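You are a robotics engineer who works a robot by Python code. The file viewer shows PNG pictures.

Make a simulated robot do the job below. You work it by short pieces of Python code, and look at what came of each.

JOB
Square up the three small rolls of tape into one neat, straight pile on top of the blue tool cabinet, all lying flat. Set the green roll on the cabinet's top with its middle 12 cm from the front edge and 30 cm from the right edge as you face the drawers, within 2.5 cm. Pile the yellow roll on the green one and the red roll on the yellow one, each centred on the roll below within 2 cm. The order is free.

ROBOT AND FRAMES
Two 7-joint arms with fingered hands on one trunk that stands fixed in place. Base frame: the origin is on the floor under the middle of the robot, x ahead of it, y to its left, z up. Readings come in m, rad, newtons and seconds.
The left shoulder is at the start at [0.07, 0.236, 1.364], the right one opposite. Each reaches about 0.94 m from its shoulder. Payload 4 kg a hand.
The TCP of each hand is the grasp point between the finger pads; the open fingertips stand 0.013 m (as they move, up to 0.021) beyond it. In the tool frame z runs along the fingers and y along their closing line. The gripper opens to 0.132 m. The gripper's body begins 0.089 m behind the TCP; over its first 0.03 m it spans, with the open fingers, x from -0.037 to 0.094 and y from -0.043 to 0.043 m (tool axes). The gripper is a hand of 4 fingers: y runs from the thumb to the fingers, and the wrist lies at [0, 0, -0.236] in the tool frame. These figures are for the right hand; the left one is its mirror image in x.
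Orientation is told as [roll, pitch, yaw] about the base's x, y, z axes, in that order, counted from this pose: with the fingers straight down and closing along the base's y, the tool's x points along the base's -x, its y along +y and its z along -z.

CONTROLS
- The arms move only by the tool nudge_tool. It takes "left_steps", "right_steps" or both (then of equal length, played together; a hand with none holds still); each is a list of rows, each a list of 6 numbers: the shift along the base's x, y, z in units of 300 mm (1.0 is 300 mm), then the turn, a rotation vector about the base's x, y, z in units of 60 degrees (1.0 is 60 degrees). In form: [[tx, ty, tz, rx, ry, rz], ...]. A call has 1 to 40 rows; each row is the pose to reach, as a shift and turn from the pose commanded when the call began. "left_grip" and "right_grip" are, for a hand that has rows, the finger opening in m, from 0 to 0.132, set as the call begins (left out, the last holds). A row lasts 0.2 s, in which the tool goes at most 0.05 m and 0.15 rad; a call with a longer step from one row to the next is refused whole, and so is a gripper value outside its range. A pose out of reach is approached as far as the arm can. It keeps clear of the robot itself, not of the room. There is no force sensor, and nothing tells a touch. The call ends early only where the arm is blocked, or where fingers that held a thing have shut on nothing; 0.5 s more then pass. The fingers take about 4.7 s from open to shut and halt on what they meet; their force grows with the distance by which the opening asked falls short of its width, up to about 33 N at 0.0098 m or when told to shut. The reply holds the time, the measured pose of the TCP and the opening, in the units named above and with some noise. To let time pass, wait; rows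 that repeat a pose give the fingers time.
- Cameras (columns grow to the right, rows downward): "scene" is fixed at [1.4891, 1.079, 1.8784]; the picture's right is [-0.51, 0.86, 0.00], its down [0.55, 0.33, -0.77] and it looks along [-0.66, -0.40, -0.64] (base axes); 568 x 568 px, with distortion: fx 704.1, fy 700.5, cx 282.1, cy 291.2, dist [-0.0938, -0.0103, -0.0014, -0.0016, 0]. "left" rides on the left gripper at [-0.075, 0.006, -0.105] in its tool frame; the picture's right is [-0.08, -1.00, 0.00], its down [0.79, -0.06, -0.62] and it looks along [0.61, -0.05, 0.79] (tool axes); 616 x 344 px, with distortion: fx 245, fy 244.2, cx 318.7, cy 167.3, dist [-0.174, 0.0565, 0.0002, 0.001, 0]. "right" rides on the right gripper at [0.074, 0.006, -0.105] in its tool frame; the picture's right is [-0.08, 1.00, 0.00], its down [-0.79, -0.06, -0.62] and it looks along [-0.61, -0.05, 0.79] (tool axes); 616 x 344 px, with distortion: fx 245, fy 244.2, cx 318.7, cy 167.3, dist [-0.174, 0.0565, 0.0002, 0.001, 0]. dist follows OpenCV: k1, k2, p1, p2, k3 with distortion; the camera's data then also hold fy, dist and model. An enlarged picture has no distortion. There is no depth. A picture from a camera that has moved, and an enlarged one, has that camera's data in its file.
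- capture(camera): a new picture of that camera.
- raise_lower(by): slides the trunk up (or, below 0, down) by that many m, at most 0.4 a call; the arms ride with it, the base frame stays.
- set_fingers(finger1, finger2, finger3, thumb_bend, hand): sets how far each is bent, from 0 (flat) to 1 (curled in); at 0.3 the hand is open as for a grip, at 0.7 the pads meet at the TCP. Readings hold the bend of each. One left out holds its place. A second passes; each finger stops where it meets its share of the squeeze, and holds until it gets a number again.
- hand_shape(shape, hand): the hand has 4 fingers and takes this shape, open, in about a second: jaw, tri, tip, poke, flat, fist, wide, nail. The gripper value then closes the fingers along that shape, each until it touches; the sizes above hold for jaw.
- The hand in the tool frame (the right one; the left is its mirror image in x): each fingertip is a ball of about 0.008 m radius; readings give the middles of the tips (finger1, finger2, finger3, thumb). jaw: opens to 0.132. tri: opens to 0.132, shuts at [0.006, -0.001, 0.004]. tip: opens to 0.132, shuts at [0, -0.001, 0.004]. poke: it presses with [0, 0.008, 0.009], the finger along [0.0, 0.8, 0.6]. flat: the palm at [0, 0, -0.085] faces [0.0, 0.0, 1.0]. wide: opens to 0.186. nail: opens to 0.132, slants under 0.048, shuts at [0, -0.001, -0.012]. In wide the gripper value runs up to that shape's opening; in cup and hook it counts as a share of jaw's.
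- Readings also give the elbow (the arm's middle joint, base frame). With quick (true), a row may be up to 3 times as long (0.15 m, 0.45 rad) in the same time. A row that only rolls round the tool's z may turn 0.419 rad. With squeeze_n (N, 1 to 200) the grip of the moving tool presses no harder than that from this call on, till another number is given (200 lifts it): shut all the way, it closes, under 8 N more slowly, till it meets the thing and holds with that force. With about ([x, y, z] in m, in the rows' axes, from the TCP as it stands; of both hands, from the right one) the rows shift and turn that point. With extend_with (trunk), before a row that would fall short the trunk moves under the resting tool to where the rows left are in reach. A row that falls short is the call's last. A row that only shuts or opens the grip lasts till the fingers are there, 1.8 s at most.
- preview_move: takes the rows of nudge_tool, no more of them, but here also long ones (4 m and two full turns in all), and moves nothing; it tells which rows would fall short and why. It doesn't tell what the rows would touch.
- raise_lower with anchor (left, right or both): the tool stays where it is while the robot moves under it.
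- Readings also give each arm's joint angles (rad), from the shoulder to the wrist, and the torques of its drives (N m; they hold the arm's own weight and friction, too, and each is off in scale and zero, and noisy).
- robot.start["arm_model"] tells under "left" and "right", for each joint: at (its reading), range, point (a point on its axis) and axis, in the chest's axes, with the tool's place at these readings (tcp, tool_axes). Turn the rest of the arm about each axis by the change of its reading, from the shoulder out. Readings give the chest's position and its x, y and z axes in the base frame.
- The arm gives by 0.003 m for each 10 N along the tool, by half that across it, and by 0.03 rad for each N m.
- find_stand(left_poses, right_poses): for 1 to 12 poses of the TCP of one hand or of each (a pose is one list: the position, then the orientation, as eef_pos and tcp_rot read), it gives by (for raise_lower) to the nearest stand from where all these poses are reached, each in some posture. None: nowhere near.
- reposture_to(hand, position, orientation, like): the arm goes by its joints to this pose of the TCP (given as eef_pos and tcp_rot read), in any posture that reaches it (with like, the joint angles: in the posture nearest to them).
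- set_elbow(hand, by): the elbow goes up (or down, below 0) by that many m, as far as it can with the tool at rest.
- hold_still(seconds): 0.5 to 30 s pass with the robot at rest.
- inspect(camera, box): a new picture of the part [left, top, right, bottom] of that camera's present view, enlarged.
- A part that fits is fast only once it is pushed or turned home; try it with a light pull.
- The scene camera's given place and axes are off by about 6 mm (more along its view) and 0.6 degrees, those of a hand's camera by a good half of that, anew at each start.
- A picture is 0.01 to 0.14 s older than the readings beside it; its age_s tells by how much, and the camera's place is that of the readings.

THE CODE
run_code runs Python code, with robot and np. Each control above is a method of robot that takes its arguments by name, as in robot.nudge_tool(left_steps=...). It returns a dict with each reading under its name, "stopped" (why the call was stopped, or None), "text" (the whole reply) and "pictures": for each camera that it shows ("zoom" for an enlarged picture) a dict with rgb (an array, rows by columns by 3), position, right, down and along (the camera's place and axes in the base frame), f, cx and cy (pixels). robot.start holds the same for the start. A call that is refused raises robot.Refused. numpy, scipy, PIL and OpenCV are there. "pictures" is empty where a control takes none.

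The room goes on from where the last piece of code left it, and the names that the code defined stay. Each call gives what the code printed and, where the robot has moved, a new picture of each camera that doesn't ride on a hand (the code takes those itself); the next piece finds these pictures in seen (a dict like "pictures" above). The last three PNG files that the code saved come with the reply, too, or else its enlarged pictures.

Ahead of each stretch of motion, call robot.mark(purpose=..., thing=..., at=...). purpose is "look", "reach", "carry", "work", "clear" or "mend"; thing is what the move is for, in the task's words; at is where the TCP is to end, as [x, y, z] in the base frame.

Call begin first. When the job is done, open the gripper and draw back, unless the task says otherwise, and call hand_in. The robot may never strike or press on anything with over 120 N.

Request:
begin()

```text
The code runs in /workdir/runs/start0.
clock: 0.0
left_eef_pos: [0.3167, 0.4611, 1.2013]
left_tcp_rot: [-0.001, 0.001, 0.0]
left_opening: 0.1319
left_shape: jaw
left_bend: [0.3, 0.3, 0.3, 0.3]
left_fingertips: [[-0.0234, 0.0748, 0.0051], [0.0002, 0.0744, 0.0043], [0.0226, 0.0734, 0.0049], [-0.0001, -0.0758, 0.0043]]
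left_joint angles: [2.222, -0.269, 1.618, 2.285, 1.227, 0.548, -2.098]
left_joint torques: [14.5, -2.33, -6.43, -4.11, -0.11, 0.0, 0.0]
left_elbow: [0.3466, 0.1715, 1.5699]
right_eef_pos: [0.485, 0.0299, 1.2263]
right_tcp_rot: [-0.001, 0.0, -0.001]
right_opening: 0.132
right_shape: jaw
right_bend: [0.3, 0.3, 0.3, 0.3]
right_fingertips: [[0.0228, 0.074, 0.0052], [0.0, 0.0742, 0.0052], [-0.023, 0.0742, 0.0047], [-0.0003, -0.0744, 0.0045]]
right_joint angles: [2.121, 0.103, -1.73, 1.592, -1.461, 0.541, 1.473]
right_joint torques: [18.67, 3.61, 7.93, -3.34, 0.09, 0.05, -0.02]
right_elbow: [0.3694, -0.2429, 1.5414]
trunk travel left (down, up): [-0.843, 0.097]
chest position: [0.0047, 0.0019, 1.3636]
chest axes: [[1.0, 0.0004, -0.0034], [-0.0004, 1.0, -0.001], [0.0034, 0.001, 1.0]]
at 0 s; pictures: scene
```

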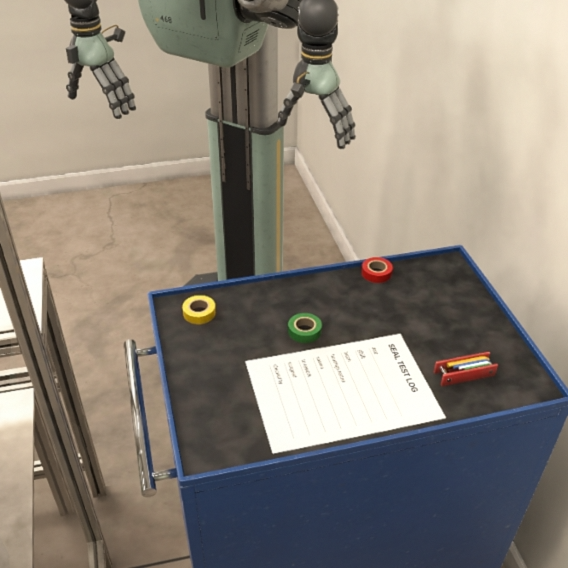

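```python
from PIL import Image
import cv2
print(robot.start.keys())
print(robot.start['arm_model'])
for k,v in robot.start['pictures'].items():
    print(k,{a:b for a,b in v.items() if a!='rgb'})
def save(p,name,s=1):
    im=Image.fromarray(p['rgb'])
    if s!=1: im=im.resize((int(im.width*s),int(im.height*s)),Image.LANCZOS)
    im.save(name)
S0=robot.capture(camera='scene')['pictures']['scene']
L0=robot.capture(camera='left')['pictures']['left']
R0=robot.capture(camera='right')['pictures']['right']
save(S0,'s0.png',2);save(L0,'l0.png',2);save(R0,'r0.png',2)
for p in (L0,R0): print({a:b for a,b in p.items() if a!='rgb'})
```

```text
dict_keys(['stopped', 'text', 'clock', 'left_eef_pos', 'left_tcp_rot', 'left_opening', 'left_shape', 'left_bend', 'left_fingertips', 'left_joint angles', 'left_joint torques', 'left_elbow', 'right_eef_pos', 'right_tcp_rot', 'right_opening', 'right_shape', 'right_bend', 'right_fingertips', 'right_joint angles', 'right_joint torques', 'right_elbow', 'trunk travel left (down, up)', 'chest position', 'chest axes', 'pictures', 'arm_model'])
{'left': {'at': [2.22146, -0.26878, 1.61792, 2.28376, 1.22627, 0.54786, -2.09736], 'range': [[-1.15192, 2.96706], [-0.40143, 2.56563], [-2.56563, 2.56563], [0.03491, 2.51327], [-1.46608, 1.46608], [-2.00713, 2.00713], [-3.00197, 3.00197]], 'point': [[0.0654, 0.161, 0.0007], [0.0654, 0.2342, 0.0007], [0.1451, 0.2065, 0.0618], [0.3387, 0.172, 0.2083], [0.2722, 0.4383, 0.1438], [0.3079, 0.4589, 0.077], [0.3082, 0.4589, 0.022]], 'axis': [[0.0, -1.0, -0.001], [-0.6084, -0.0008, 0.7936], [-0.7651, 0.2661, -0.5863], [-0.5978, 0.0447, 0.8004], [-0.7352, -0.4286, -0.5252], [-0.5027, 0.8645, -0.0017], [-0.0053, -0.0011, 1.0]], 'slides': [False, False, False, False, False, False, False], 'tcp': [0.3092, 0.4591, -0.1593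], 'tool_axes': [[-1.0, -0.0001, -0.0053], [-0.0001, 1.0, 0.0011], [0.0053, 0.0011, -1.0]]}, 'right': {'at': [2.12058, 0.10315, -1.73049, 1.59104, -1.46084, 0.54175, 1.47376], 'range': [[-1.15192, 2.96706], [-0.40143, 2.56563], [-2.56563, 2.56563], [0.03491, 2.51327], [-1.46608, 1.46608], [-2.00713, 2.00713], [-3.00197, 3.00197]], 'point': [[0.0654, -0.1636, 0.0003], [0.0654, -0.2368, 0.0003], [0.1536, -0.2476, 0.0547], [0.3647, -0.2419, 0.1792], [0.4342, 0.0311, 0.1699], [0.4749, 0.0273, 0.1029], [0.4753, 0.0274, 0.0479]], 'axis': [[0.0, -1.0, -0.001], [0.5254, 0.0008, -0.8509], [0.8463, -0.1035, 0.5225], [-0.5048, 0.1573, 0.8488], [0.8496, -0.0836, 0.5207], [0.0965, 0.9953, 0.0022], [0.0061, 0.0016, -1.0]], 'slides': [False, False, False, False, False, False, False], 'tcp': [0.4764, 0.0277, -0.1334], 'tool_axes': [[-1.0, -0.0004, -0.0061], [-0.0004, 1.0, 0.0016], [0.0061, 0.0016, -1.0]]}}
scene {'position': array([1.4891, 1.079 , 1.8784]), 'right': array([-0.5149,  0.8572,  0.    ]), 'down': array([ 0.5482,  0.3293, -0.7688]), 'along': array([-0.659 , -0.3959, -0.6395]), 'f': 704.1, 'cx': 282.1, 'cy': 291.2, 'fy': 700.5, 'dist': array([-0.0938, -0.0103, -0.0014, -0.0016,  0.    ]), 'model': 'radial', 'age_s': 0.029}
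right {'position': array([0.4107, 0.0365, 1.3318]), 'right': array([ 0.0759,  0.9972, -0.0011]), 'down': array([ 0.7857, -0.059 ,  0.6158]), 'along': array([ 0.6139, -0.0476, -0.7879]), 'f': 245.0, 'cx': 318.7, 'cy': 167.3, 'fy': 244.2, 'dist': array([-0.174 ,  0.0565,  0.0002,  0.001 ,  0.    ]), 'model': 'radial', 'age_s': 0.035}
left {'position': array([0.3913, 0.4673, 1.304 ]), 'right': array([ 7.77e-02, -9.97e-01, -2.00e-04]), 'down': array([-0.7836, -0.0612,  0.6183]), 'along': array([-0.6165, -0.0479, -0.7859]), 'f': 245.0, 'cx': 318.7, 'cy': 167.3, 'fy': 244.2, 'dist': array([-0.174 ,  0.0565,  0.0002,  0.001 ,  0.    ]), 'model': 'radial', 'age_s': 0.044}
{'position': array([0.3913, 0.4673, 1.304 ]), 'right': array([ 7.77e-02, -9.97e-01, -2.00e-04]), 'down': array([-0.7836, -0.0612,  0.6183]), 'along': array([-0.6165, -0.0479, -0.7859]), 'f': 245.0, 'cx': 318.7, 'cy': 167.3, 'fy': 244.2, 'dist': array([-0.174 ,  0.0565,  0.0002,  0.001 ,  0.    ]), 'model': 'radial', 'age_s': 0.044}
{'position': array([0.4107, 0.0365, 1.3318]), 'right': array([ 0.0759,  0.9972, -0.0011]), 'down': array([ 0.7857, -0.059 ,  0.6158]), 'along': array([ 0.6139, -0.0476, -0.7879]), 'f': 245.0, 'cx': 318.7, 'cy': 167.3, 'fy': 244.2, 'dist': array([-0.174 ,  0.0565,  0.0002,  0.001 ,  0.    ]), 'model': 'radial', 'age_s': 0.035}
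at 0 s; pictures: s0.png, l0.png, r0.png
```

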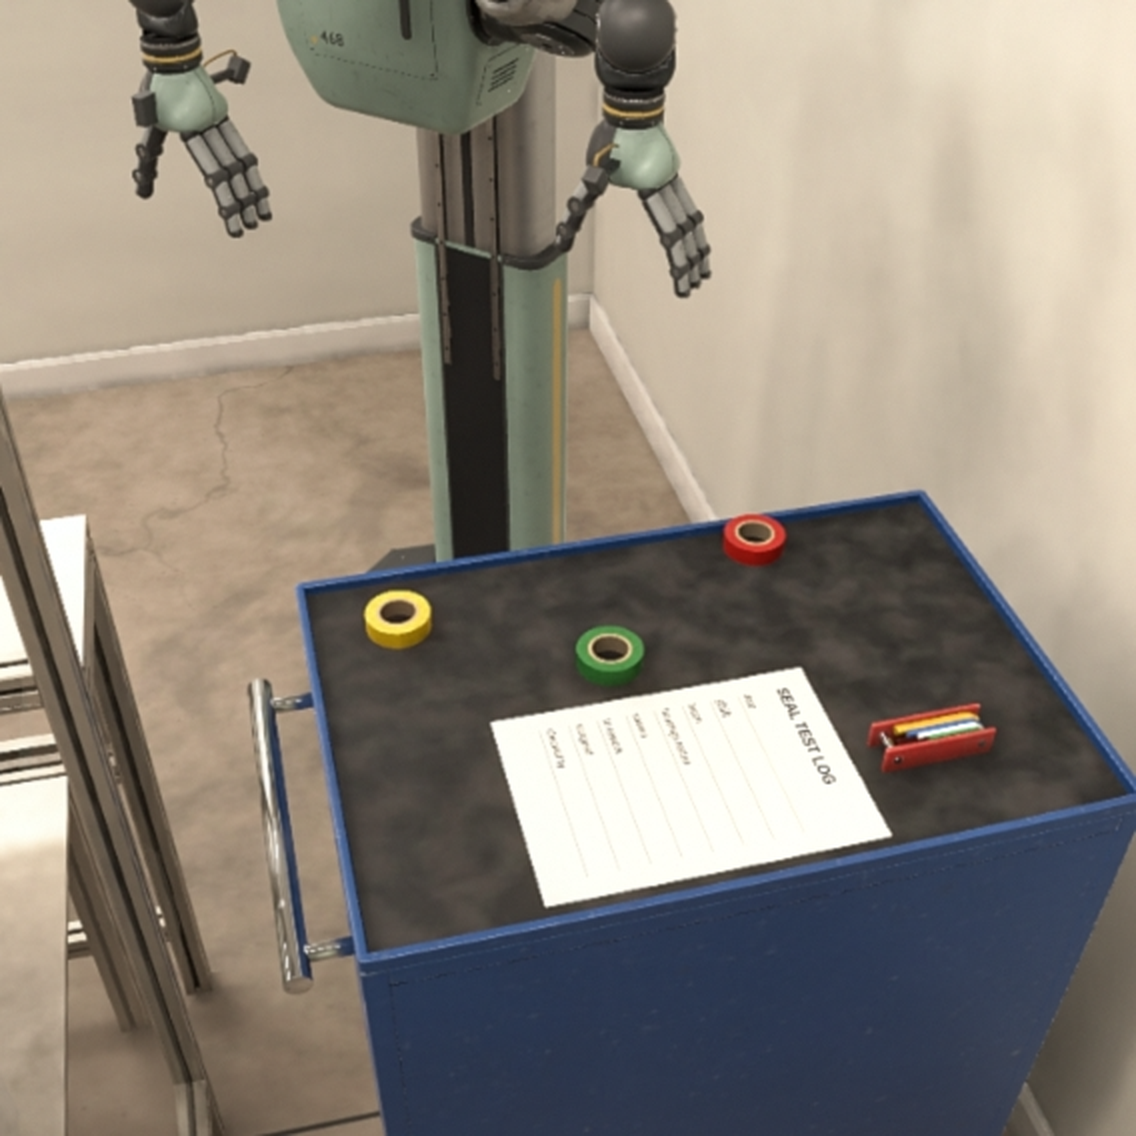

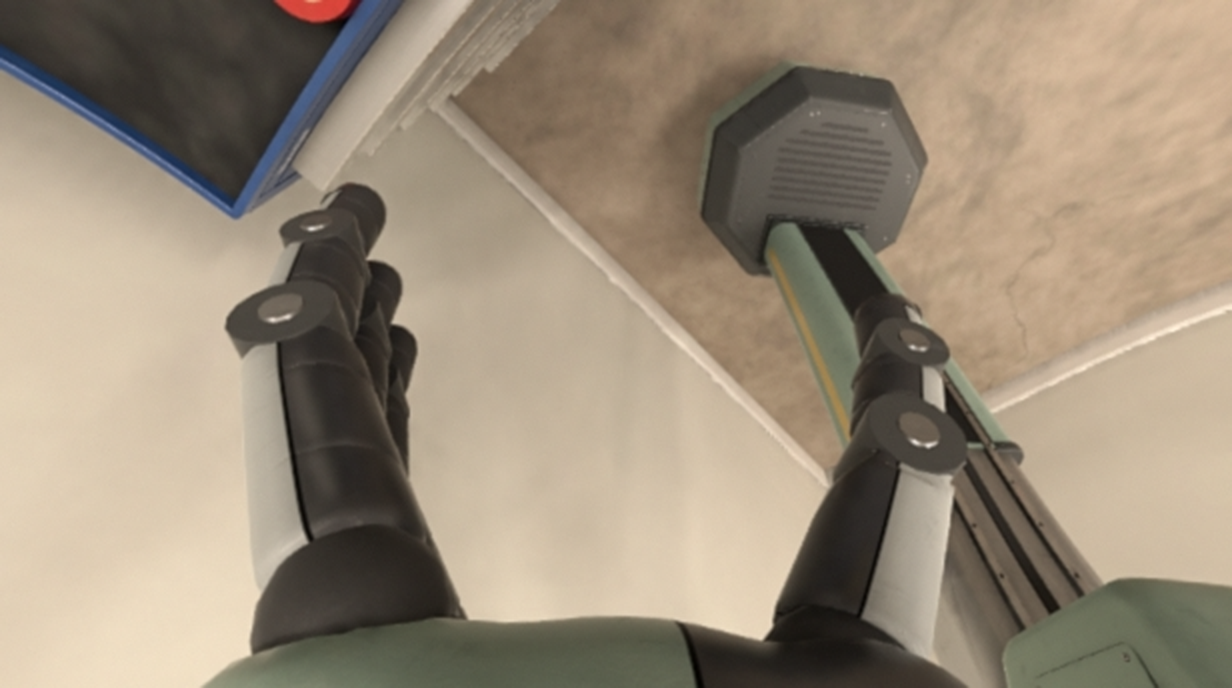

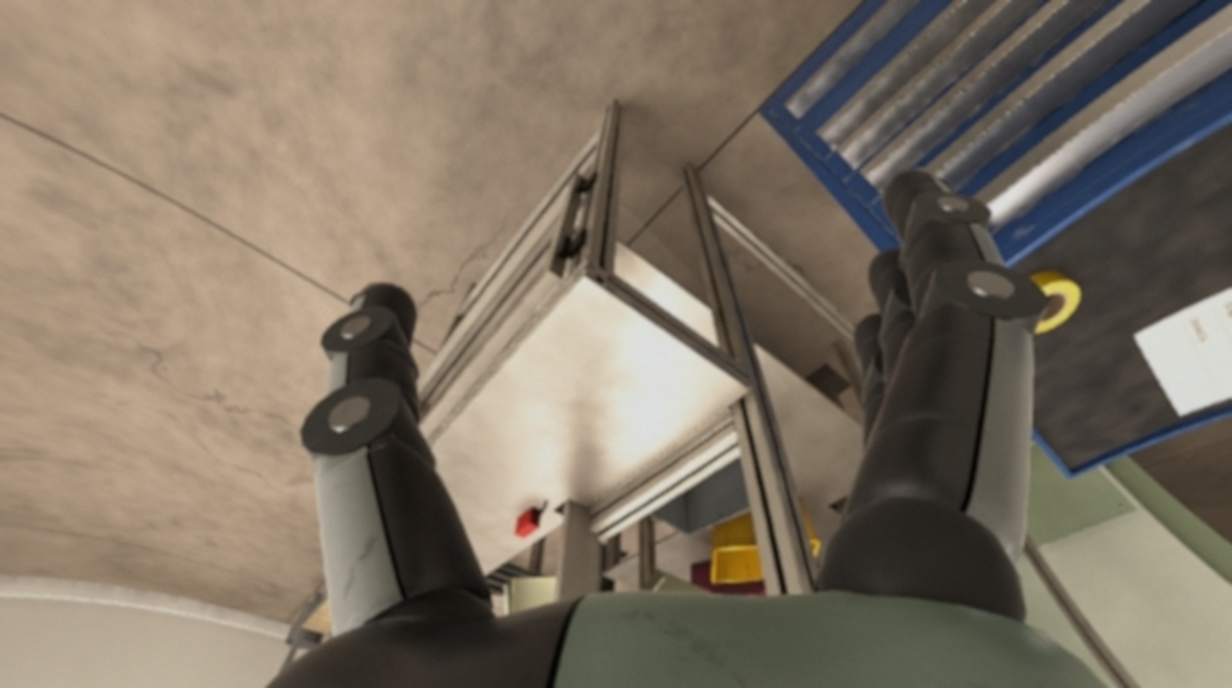

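```python
def ray(p,u,v):
    K=np.array([[p['f'],0,p['cx']],[0,p.get('fy',p['f']),p['cy']],[0,0,1.]])
    d=np.array(p.get('dist',np.zeros(5)),float)
    xy=cv2.undistortPointsIter(np.array([[[u,v]]],float),K,d,None,None,(3,100,1e-10))[0,0]
    r=xy[0]*np.array(p['right'])+xy[1]*np.array(p['down'])+np.array(p['along'])
    return np.array(p['position'],float),r/np.linalg.norm(r)
def onz(p,u,v,z):
    o,r=ray(p,u,v); return o+r*(z-o[2])/r[2]
def proj(p,P):
    P=np.atleast_2d(P)-np.array(p['position'])
    c=np.stack([P@np.array(p['right']),P@np.array(p['down']),P@np.array(p['along'])],1)
    K=np.array([[p['f'],0,p['cx']],[0,p.get('fy',p['f']),p['cy']],[0,0,1.]])
    d=np.array(p.get('dist',np.zeros(5)),float)
    return cv2.projectPoints(c,np.zeros(3),np.zeros(3),K,d)[0][:,0]
def tri(rays):
    A=np.zeros((3,3));b=np.zeros(3)
    for o,r in rays:
        M=np.eye(3)-np.outer(r,r);A+=M;b+=M@o
    X=np.linalg.solve(A,b)
    return X,[np.linalg.norm(np.cross(X-o,r)) for o,r in rays]
print(tri([ray(S0,460.3,245.8),ray(L0,117.8,108)]))
print(tri([ray(S0,180.5,482),ray(R0,535.8,237.5)]))
def zoom(cam,box):
    return robot.inspect(camera=cam,box=box)['pictures']['zoom']
Z1=zoom('scene',[135,260,255,380]);save(Z1,'z1.png')
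print({a:b for a,b in Z1.items() if a!='rgb'},Z1['rgb'].shape)
Z2=zoom('scene',[350,210,480,340]);save(Z2,'z2.png')
Z3=zoom('scene',[255,280,355,380]);save(Z3,'z3.png')
```

```text
(array([0.22800506, 0.77477105, 0.97702363]), [np.float64(0.0014253624729640044), np.float64(0.0014253624729638169)])
(array([1.0153936 , 0.62206555, 0.96092864]), [np.float64(0.009417940634844846), np.float64(0.00941794063484437)])
{'position': array([1.4891, 1.079 , 1.8784]), 'right': array([-0.5149,  0.8572,  0.    ]), 'down': array([ 0.5482,  0.3293, -0.7688]), 'along': array([-0.659 , -0.3959, -0.6395]), 'f': 3299.3, 'cx': 693.7, 'cy': 147.2, 'age_s': 0.029} (568, 568, 3)
at 0 s; pictures: z1.png, z2.png, z3.png
```

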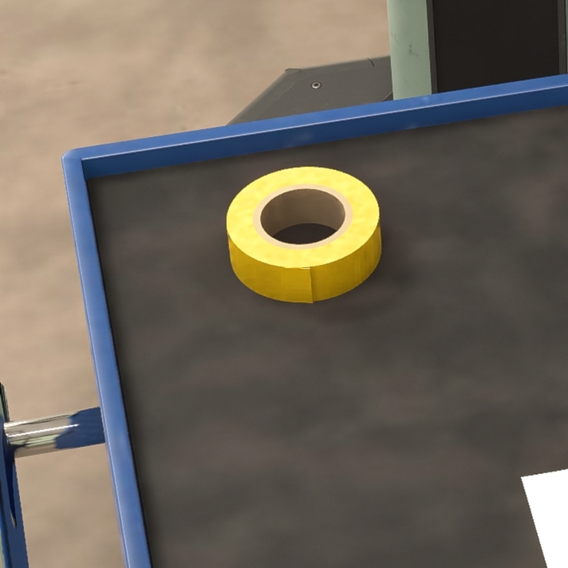

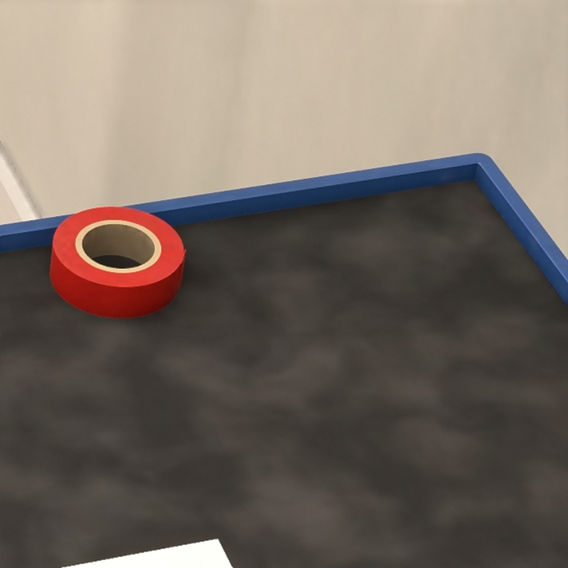

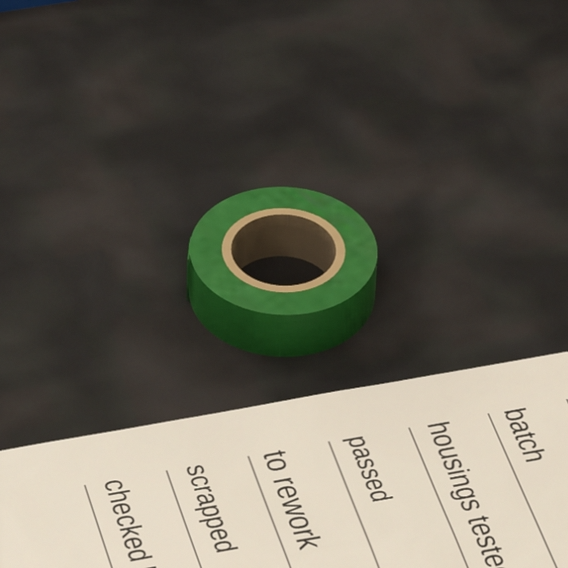

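```python
Z4=zoom('scene',[160,400,290,530]);save(Z4,'z4.png')
Z5=zoom('scene',[428,330,568,470]);save(Z5,'z5.png')
Z6=zoom('left',[70,0,220,130]);save(Z6,'z6.png')
print(Z6['rgb'].shape)
```

```text
(346, 616, 3)
at 0 s; pictures: z4.png, z5.png, z6.png
```

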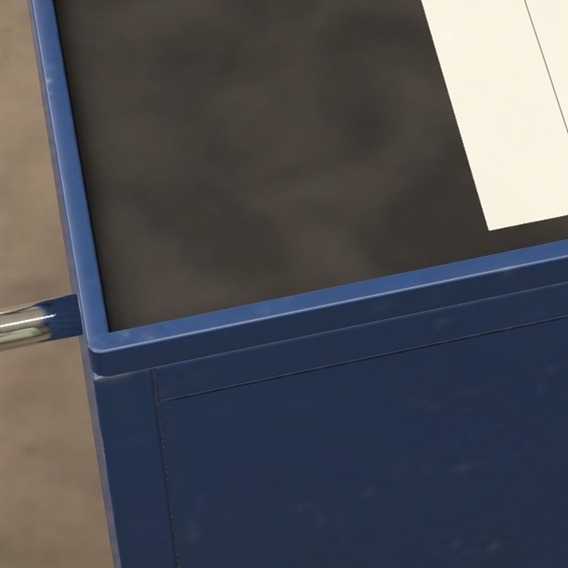

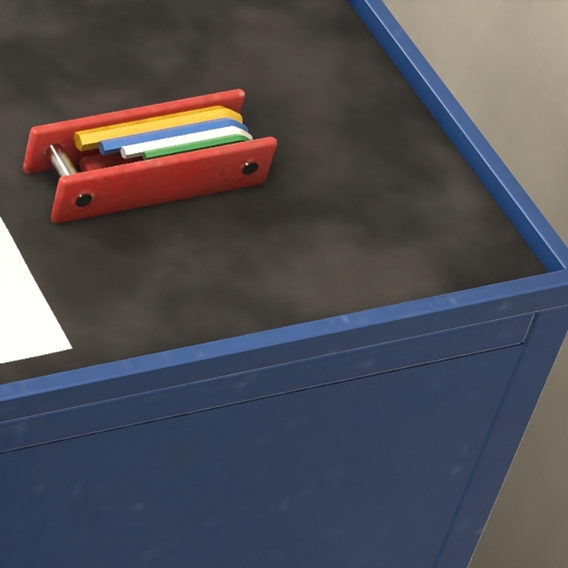

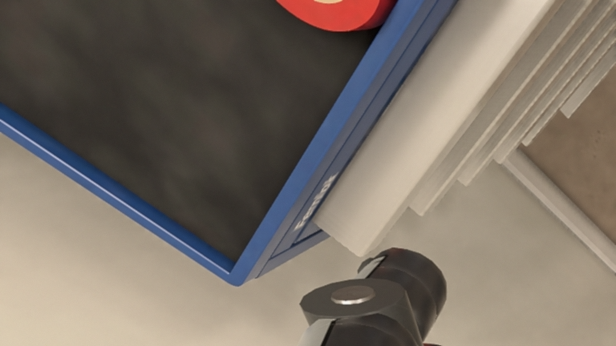

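```python
Z7=zoom('right',[476,110,616,250]);save(Z7,'z7.png')
Z8=zoom('scene',[230,290,460,520]);save(Z8,'z8.png',2)
Z9=zoom('scene',[50,0,370,170]);save(Z9,'z9.png',2)
print(Z7['rgb'].shape,Z9['rgb'].shape)
```

```text
(346, 616, 3) (568, 568, 3)
at 0 s; pictures: z7.png, z8.png, z9.png
```

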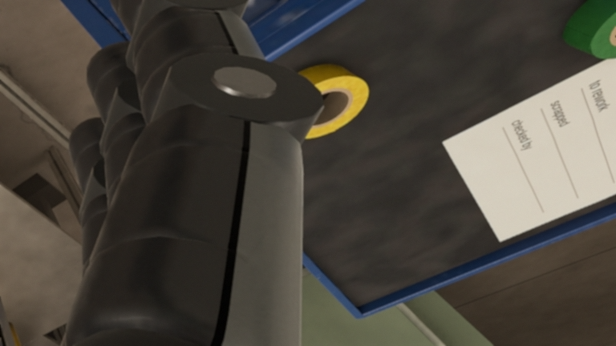

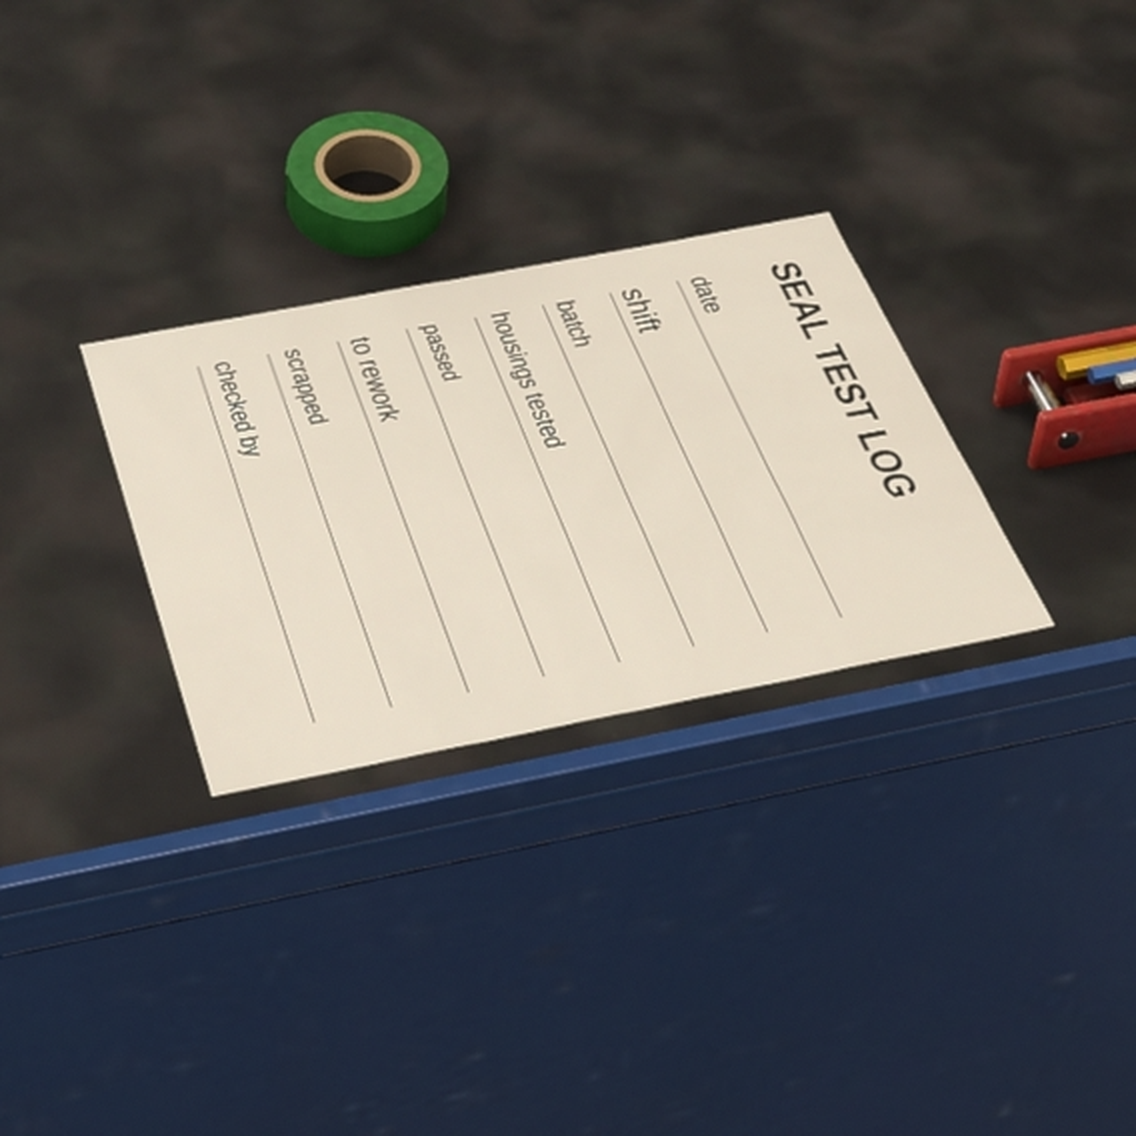

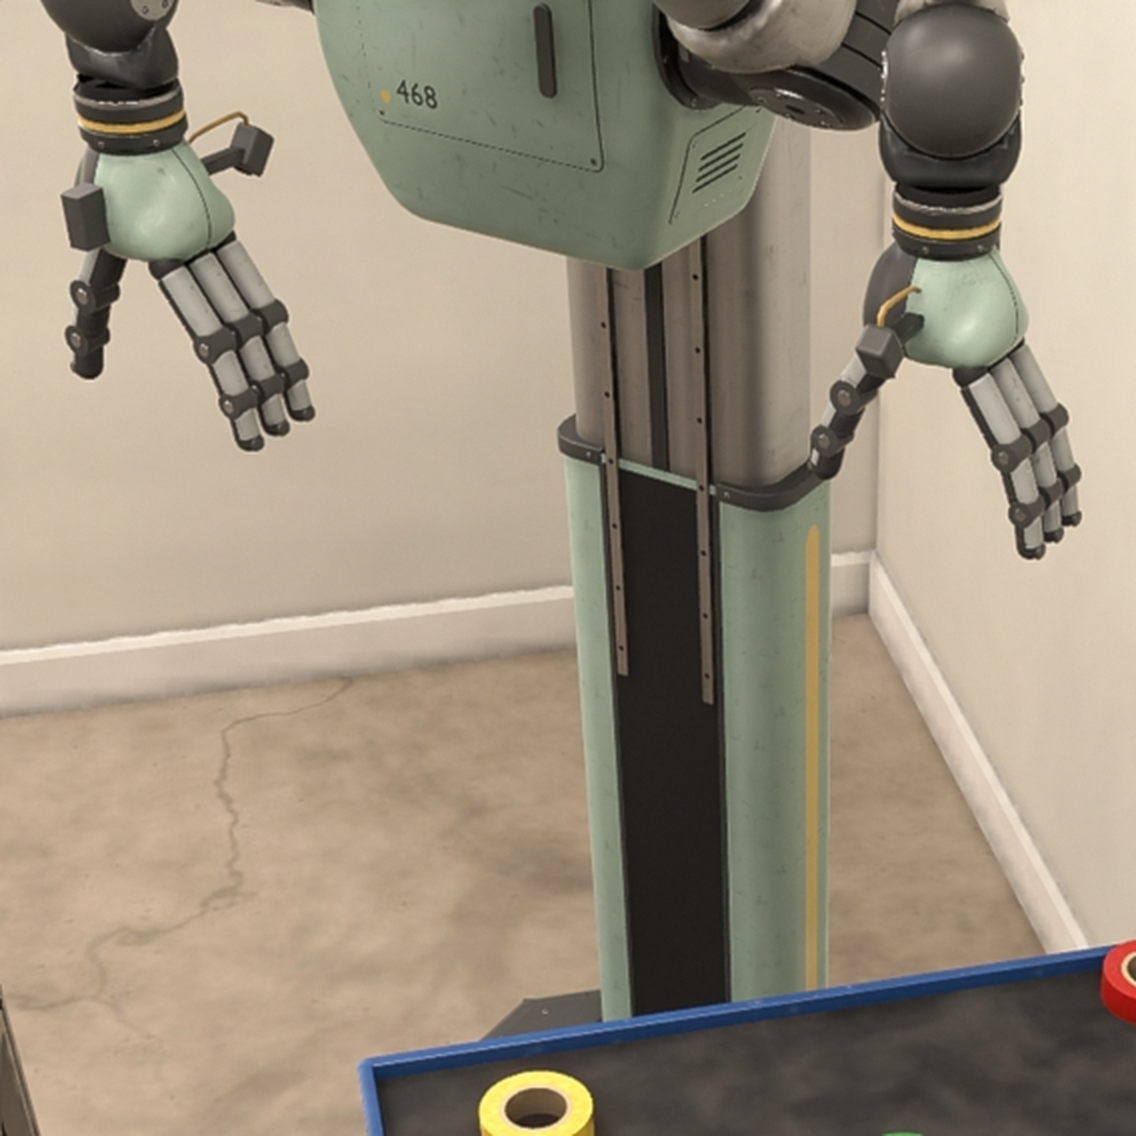

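```python
from scipy.spatial.transform import Rotation as Rot
np.set_printoptions(precision=4,suppress=True)
R_ref=np.diag([-1.,1,-1])
def Rtool(rpy): return Rot.from_euler('xyz',rpy).as_matrix()@R_ref
st=robot.start
for h in ('left','right'):
    T=np.array(st[h+'_eef_pos'])+np.array(st[h+'_fingertips'])@Rtool(st[h+'_tcp_rot']).T
    print(h,proj(Z9,T)*2+0.5)
pap=[(79,345),(829,211),(1055,625),(212,797)]
pap=[((u-.5)/2,(v-.5)/2) for u,v in pap]
for z in (0.95,0.96,0.97):
    P=[onz(Z8,u,v,z) for u,v in pap]
    print(z,[round(np.linalg.norm(P[i]-P[(i+1)%4]),4) for i in range(4)], np.linalg.norm(P[0]-P[2]),np.linalg.norm(P[1]-P[3]))
print(tri([ray(Z8,*pap[0]),ray(Z7,442.5,142)]))
print(tri([ray(Z8,*pap[3]),ray(Z7,500,241.5)]))
print(tri([ray(Z2,487,152),ray(Z6,237,288)]))
for z in (0.965,0.975):
    FR=onz(Z1,61,151,z);FL=onz(Z2,487,152,z);BR=onz(Z4,88,353,z)
    print(FR,FL,BR,np.linalg.norm(FR-FL),np.linalg.norm(FR-BR),np.degrees(np.arctan2(*(FL-FR)[1::-1])),np.degrees(np.arctan2(*(BR-FR)[1::-1])))
for n,Z,c,w in (('y',Z1,(303,216.5),(226.5,380)),('r',Z2,(118,246),(52,184)),('g',Z3,(283,250),(189,377.5))):
    print(n,onz(Z,*c,0.98),np.linalg.norm(onz(Z,w[0],c[1],.98)-onz(Z,w[1],c[1],.98)))
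```

```text
left [[1043.931   564.9398]
 [1061.8434  546.7039]
 [1077.3966  531.5831]
 [ 840.2721  485.761 ]]
right [[320.1308 434.3069]
 [295.6705 448.7763]
 [270.0993 462.8216]
 [112.0656 392.821 ]]
0.95 [np.float64(0.3054), np.float64(0.2181), np.float64(0.3041), np.float64(0.2175)] 0.37411581279580264 0.37504378896469426
0.96 [np.float64(0.3021), np.float64(0.2157), np.float64(0.3009), np.float64(0.2151)] 0.37008612933182367 0.3710041100658932
0.97 [np.float64(0.2988), np.float64(0.2134), np.float64(0.2976), np.float64(0.2128)] 0.36605644586784475 0.36696443116709215
(array([0.7448, 0.5575, 0.9595]), [np.float64(0.004209475311463586), np.float64(0.004209475311463414)])
(array([0.8939, 0.7087, 0.9553]), [np.float64(0.004683904604034364), np.float64(0.004683904604034484)])
(array([0.2239, 0.7764, 0.9774]), [np.float64(0.002044743673692906), np.float64(0.0020447436736928093)])
[0.6909 0.2804 0.965 ] [0.2032 0.7726 0.965 ] [1.0244 0.6146 0.965 ] 0.6928812281602686 0.4721530150985632 134.73592194973725 45.05678493752175
[0.6996 0.2891 0.975 ] [0.2173 0.7759 0.975 ] [1.0295 0.6197 0.975 ] 0.6852954910444347 0.4669838338515896 134.73592194973725 45.05678493752176
y [0.6854 0.4069 0.98  ] 0.06374802260001611
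r [0.3905 0.6512 0.98  ] 0.06391331507059246
g [0.6251 0.6102 0.98  ] 0.06318072110989585
at 0 s; pictures: none, as the robot has not moved
```

```python
ZL=zoom('scene',[270,80,365,175]);ZR=zoom('scene',[55,45,150,140])
from PIL import ImageDraw
def overlay(p,pts,name,s=2,circ=None):
    im=Image.fromarray(p['rgb']).resize((p['rgb'].shape[1]*s,p['rgb'].shape[0]*s),Image.LANCZOS)
    d=ImageDraw.Draw(im)
    pts=np.atleast_2d(pts)
    for P,(u,v) in zip(pts,(proj(p,pts)+.5)*s-.5):
        r=1.2 if circ is None else circ*p['f']*s/((P-p['position'])@p['along'])
        d.ellipse([u-r,v-r,u+r,v+r],outline=(0,255,255))
    im.save(name)
def tips(r,h): return np.array(r[h+'_eef_pos'])+np.array(r[h+'_fingertips'])@Rtool(r[h+'_tcp_rot']).T
overlay(ZL,tips(st,'left'),'a.png',2,0.008);overlay(ZR,tips(st,'right'),'b.png',2,0.008)
overlay(L0,tips(st,'left'),'c.png',2,0.008)
```

```text
at 0 s; pictures: a.png, b.png, c.png
```

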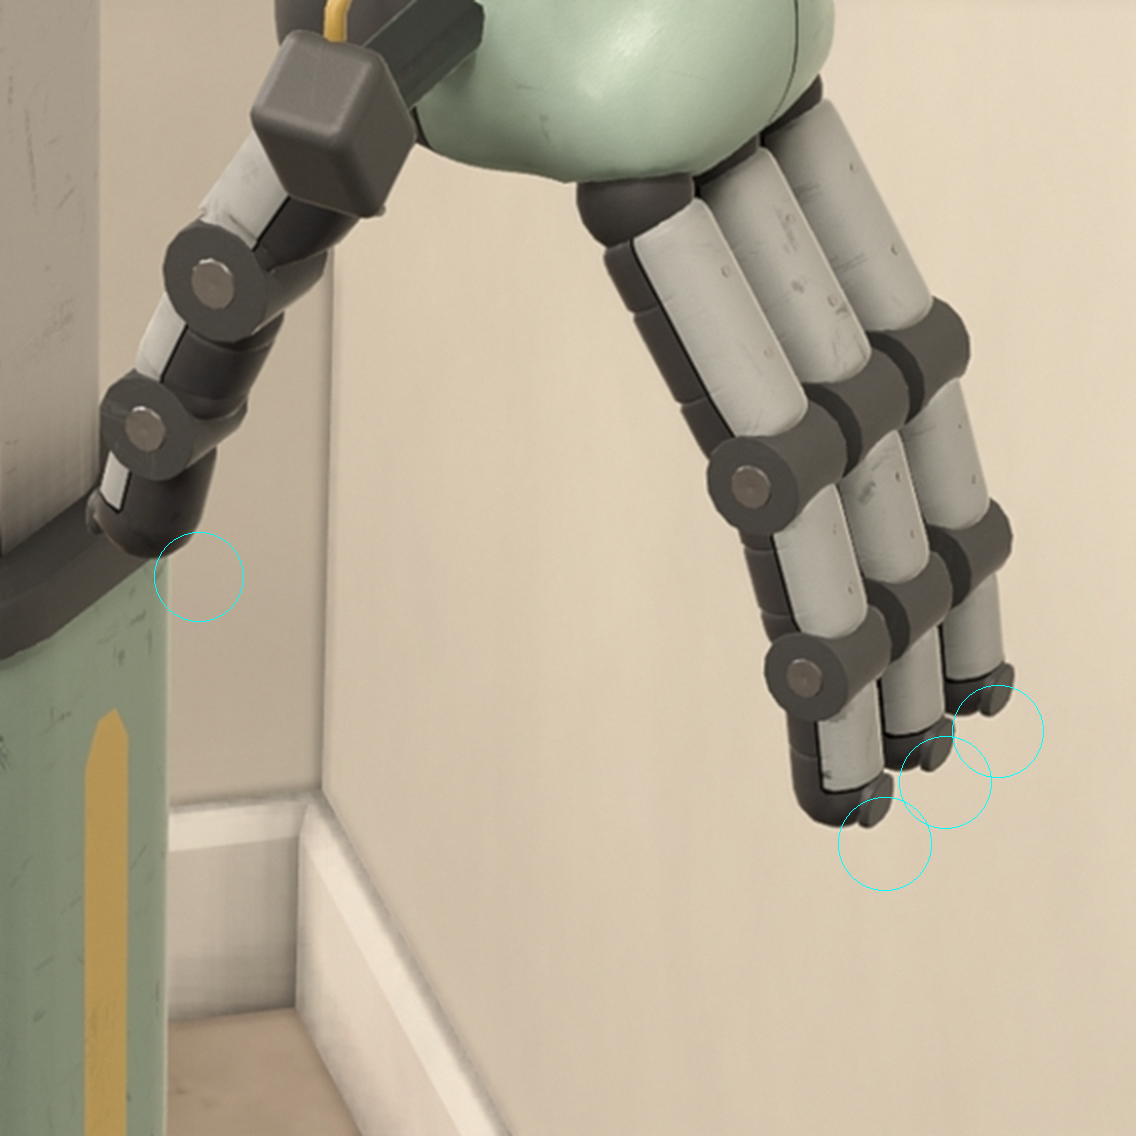

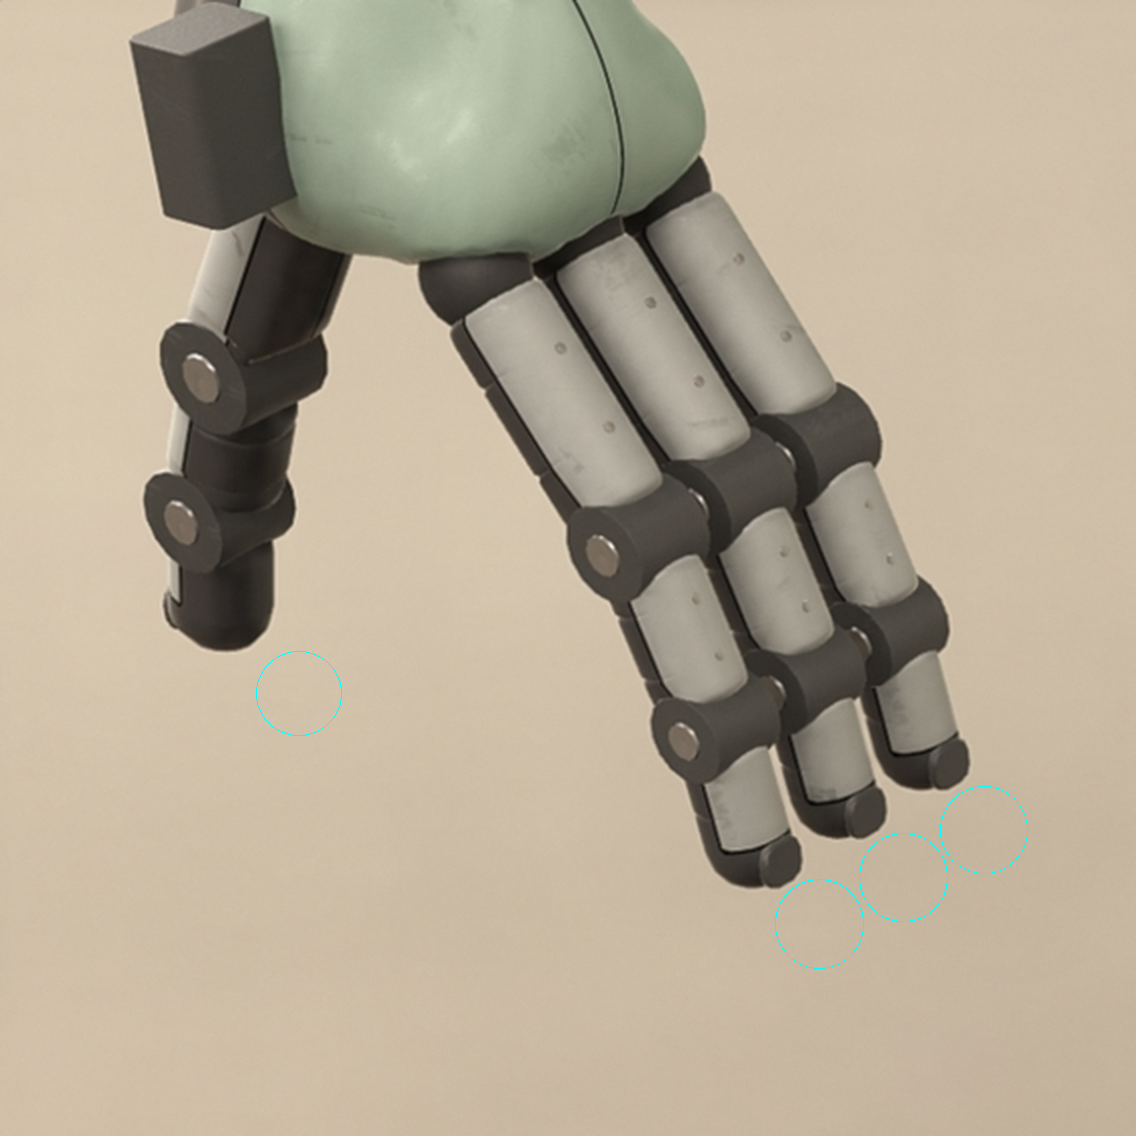

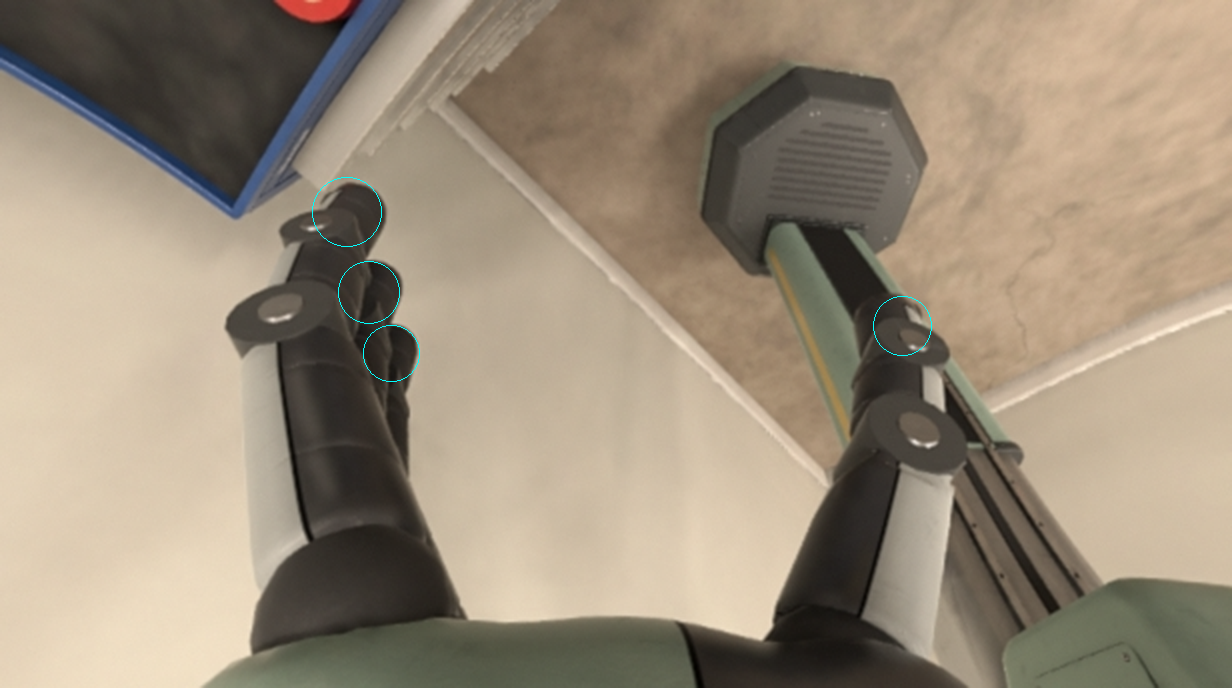

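```python
from scipy.optimize import least_squares
def corr(p,d):
    # d: 3 shift, 3 rotvec in camera axes
    q=dict(p);B=np.stack([p['right'],p['down'],p['along']],1)
    q['position']=np.array(p['position'])+B@d[:3]
    B2=B@Rot.from_rotvec(d[3:]).as_matrix()
    q['right'],q['down'],q['along']=B2.T
    return q
h2=lambda u,v:((u-.5)/2,(v-.5)/2)
TL=tips(st,'left');TR=tips(st,'right')
known=[('s',ZL,TL[0],h2(838,781),.001),('s',ZL,TL[1],h2(902,724),.0013),('s',ZL,TL[2],h2(961,672),.0013),('s',ZL,TL[3],h2(151,506),.001),
       ('s',ZR,TR[2],h2(752,840),.001),('s',ZR,TR[1],h2(838,792),.001),('s',ZR,TR[0],h2(921,744),.001),('s',ZR,TR[3],h2(223,601),.001)]
obs=[('s',Z1,'FR',(61,151),.001),('s',Z2,'FL',(487,152),.001),('s',Z4,'BR',(88,353),.001),
     ('l',Z6,'FL',(237,288),.003),('r',Z7,'BR',(359,319),.003),
     ('s',Z8,'p0',pap[0],.0005),('s',Z8,'p1',pap[1],.0005),('s',Z8,'p2',pap[2],.0005),('s',Z8,'p3',pap[3],.0005),
     ('r',Z7,'p0',(442.5,142),.002),('r',Z7,'p3',(500,241.5),.002),
     ('s',Z1,'y',(303,216.5),.0005),('s',Z2,'r',(118,246),.0005),('s',Z3,'g',(283,250),.0005)]
def model(x):
    fx,fy,th,W,D,zt,rim=x[18:25]
    a=np.array([np.cos(th),np.sin(th),0]);b=np.array([-np.sin(th),np.cos(th),0])
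    FR=np.array([fx,fy,zt+rim])
    M={'FR':FR,'FL':FR+W*b,'BR':FR+D*a,'BL':FR+D*a+W*b,'a':a,'b':b}
    px,py,pt,pw,pd=x[25:30]
    pa=np.array([np.cos(pt),np.sin(pt),0]);pb=np.array([-np.sin(pt),np.cos(pt),0]);p0=np.array([px,py,zt+.0005])
    M.update(p0=p0,p1=p0+pw*pb,p2=p0+pw*pb+pd*pa,p3=p0+pd*pa)
    for i,n in enumerate('yrg'): M[n]=np.array([x[30+2*i],x[31+2*i],zt+x[36]])
    return M
ci={'s':0,'l':6,'r':12}
def res(x):
    M=model(x);r=[]
    for c,p,P,uv,s in known: r+=list((proj(corr(p,x[ci[c]:ci[c]+6]),P)[0]-uv)/p['f']/s)
    for c,p,n,uv,s in obs: r+=list((proj(corr(p,x[ci[c]:ci[c]+6]),M[n])[0]-uv)/p['f']/s)
    r+=list(x[:6]/np.array([.004,.004,.008,.007,.007,.007]))
    r+=list(x[6:12]/np.array([.002,.002,.003,.004,.004,.004]))+list(x[12:18]/np.array([.002,.002,.003,.004,.004,.004]))
    r+=[(x[24]-.011)/.002,(x[36]-.021)/.001]
    return np.array(r)
x0=np.r_[np.zeros(18),.7,.29,.785,.69,.47,.96,.011,.745,.557,.785,.297,.21,.685,.407,.39,.65,.625,.61,.021]
sol=least_squares(res,x0,x_scale=.01);X=sol.x
sd=np.sqrt(np.diag(np.linalg.inv(sol.jac.T@sol.jac)))
print(X[:18].reshape(3,6));print(X[18:]);print(sd[18:]);print(np.round(sol.fun,1));M=model(X);print(M)
```

```text
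[[ 0.0023 -0.0008  0.0112 -0.0071  0.0056 -0.0052]
 [-0.0004  0.0011 -0.0001 -0.0015 -0.0006 -0.0016]
 [-0.0007  0.0011 -0.0012 -0.0042  0.001   0.0042]]
[0.6998 0.3047 0.7863 0.6804 0.459  0.9575 0.0105 0.7506 0.5691 0.7885
 0.2989 0.2113 0.6897 0.4241 0.3973 0.6642 0.6286 0.6235 0.021 ]
[0.0024 0.002  0.0034 0.0029 0.0026 0.002  0.0011 0.0017 0.0015 0.0028
 0.0013 0.0009 0.0021 0.002  0.0029 0.0016 0.0023 0.0016 0.001 ]
[ 0.4 -0.3  0.  -0.7 -0.5 -0.6 -0.1 -0.2 -0.  -0.  -0.1  0.2 -0.2  0.3
  0.5  0.3  0.2  0.1 -0.3  0.3  0.6 -0.2 -0.1  0.3 -0.8  1.1 -0.4 -0.3
 -0.3  0.9  0.4 -0.1 -0.  -0.2 -0.3 -0.4  0.6  0.2  0.   0.   0.   0.
  0.   0.   0.6 -0.2  1.4 -1.   0.8 -0.7 -0.2  0.5 -0.  -0.4 -0.2 -0.4
 -0.4  0.5 -0.4 -1.   0.2  1.  -0.3  0. ]
{'FR': array([0.6998, 0.3047, 0.9679]), 'FL': array([0.2183, 0.7853, 0.9679]), 'BR': array([1.0241, 0.6295, 0.9679]), 'BL': array([0.5425, 1.1102, 0.9679]), 'a': array([0.7064, 0.7078, 0.    ]), 'b': array([-0.7078,  0.7064,  0.    ]), 'p0': array([0.7506, 0.5691, 0.958 ]), 'p1': array([0.5386, 0.7798, 0.958 ]), 'p2': array([0.6876, 0.9296, 0.958 ]), 'p3': array([0.8996, 0.7189, 0.958 ]), 'y': array([0.6897, 0.4241, 0.9785]), 'r': array([0.3973, 0.6642, 0.9785]), 'g': array([0.6286, 0.6235, 0.9785])}
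at 0 s; pictures: none, as the robot has not moved
```

```python
a,b=M['a'],M['b']
goal=M['FR']+.12*a+.30*b;print(goal)
def Rg(yaw,tilt):
    # tilt>0: fingers point outward (away from the robot), about the closing line
    return Rot.from_euler('z',yaw,degrees=True)*Rot.from_euler('y',-tilt,degrees=True)
for n,P in (('g',M['g']),('goal',goal),('y',M['y']),('r',M['r'])):
    print(n,np.linalg.norm(P[:2]-[.07,.236]),np.degrees(np.arctan2(P[1]-.236,P[0]-.07)))
    for t in (0,5,10,15,20):
        r=robot.find_stand(left_poses=[[P[0],P[1],.975]+list(Rg(40,t).as_euler('xyz'))])
        print('  ',t,r['text'][:200].replace('\n',' | '))
```

```text
[0.5723 0.6015 0.9679]
g 0.6798521309780317 34.74593459923509
   0 by: None
   5 by: -0.1
   10 by: -0.1
   15 by: -0.1
   20 by: -0.1
goal 0.6212166949197598 36.04532078558082
   0 by: -0.1
   5 by: -0.1
   10 by: -0.1
   15 by: -0.1
   20 by: 0.0
y 0.6476264233031072 16.88262786722702
   0 by: -0.1
   5 by: -0.1
   10 by: -0.1
   15 by: -0.1
   20 by: -0.1
r 0.5389288253905559 52.60887175380445
   0 by: 0.0
   5 by: 0.0
   10 by: 0.0
   15 by: 0.0
   20 by: 0.0
at 0 s; pictures: scene
```

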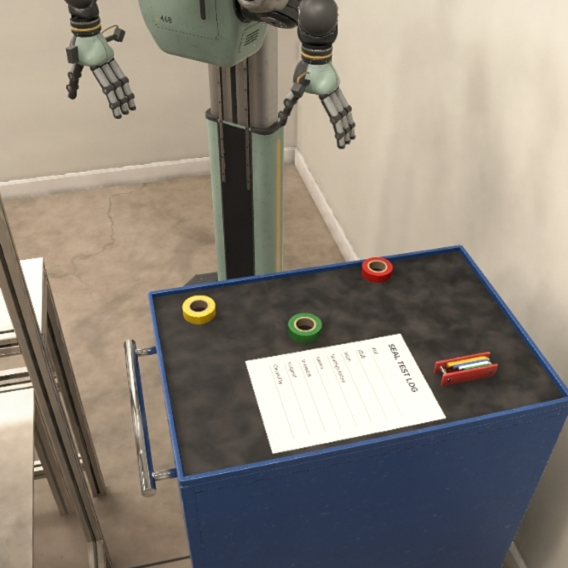

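```python
cur={'p':np.array(st['left_eef_pos']),'R':Rot.from_euler('xyz',[0,0,0])}
def row(p,R): return list((np.array(p)-cur['p'])/.3)+list((R*cur['R'].inv()).as_rotvec()/np.radians(60))
for dz in (0.10,0.14):
  for t in (6,8,10):
    g=M['g'];y=M['y'];r_=M['r']
    W=[([g[0]-.03,g[1]-.02,1.06],Rg(40,t)),([g[0],g[1],1.02],Rg(40,t)),([g[0],g[1],.975],Rg(40,t)),([goal[0],goal[1],.975],Rg(40,t)),([goal[0],goal[1],1.04],Rg(40,t)),
       ([y[0],y[1],1.04],Rg(35,t-6)),([y[0],y[1],.975],Rg(35,t-6)),([goal[0],goal[1],1.04],Rg(35,t-6)),([r_[0],r_[1],.975],Rg(40,0)),([goal[0],goal[1],1.1],Rg(40,0))]
    rr=robot.preview_move(left_steps=[row(np.array(p)+[0,0,dz],R) for p,R in W])
    print(dz,t,rr['text'])
```

```text
0.1 6 every row is in reach
left fingertips at the last pose, as now bent (base frame): [[0.542, 0.672, 1.196], [0.524, 0.657, 1.196], [0.506, 0.643, 1.196], [0.62, 0.542, 1.197]]
0.1 8 every row is in reach
left fingertips at the last pose, as now bent (base frame): [[0.542, 0.672, 1.196], [0.524, 0.657, 1.196], [0.506, 0.643, 1.196], [0.62, 0.542, 1.197]]
0.1 10 every row is in reach
left fingertips at the last pose, as now bent (base frame): [[0.542, 0.672, 1.196], [0.524, 0.657, 1.196], [0.506, 0.643, 1.196], [0.62, 0.542, 1.197]]
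0.14 6 every row is in reach
left fingertips at the last pose, as now bent (base frame): [[0.542, 0.672, 1.236], [0.524, 0.657, 1.236], [0.506, 0.643, 1.236], [0.62, 0.542, 1.237]]
0.14 8 every row is in reach
left fingertips at the last pose, as now bent (base frame): [[0.542, 0.672, 1.236], [0.524, 0.657, 1.236], [0.506, 0.643, 1.236], [0.62, 0.542, 1.237]]
0.14 10 every row is in reach
left fingertips at the last pose, as now bent (base frame): [[0.542, 0.672, 1.236], [0.524, 0.657, 1.236], [0.506, 0.643, 1.236], [0.62, 0.542, 1.237]]
at 0 s; pictures: scene
```

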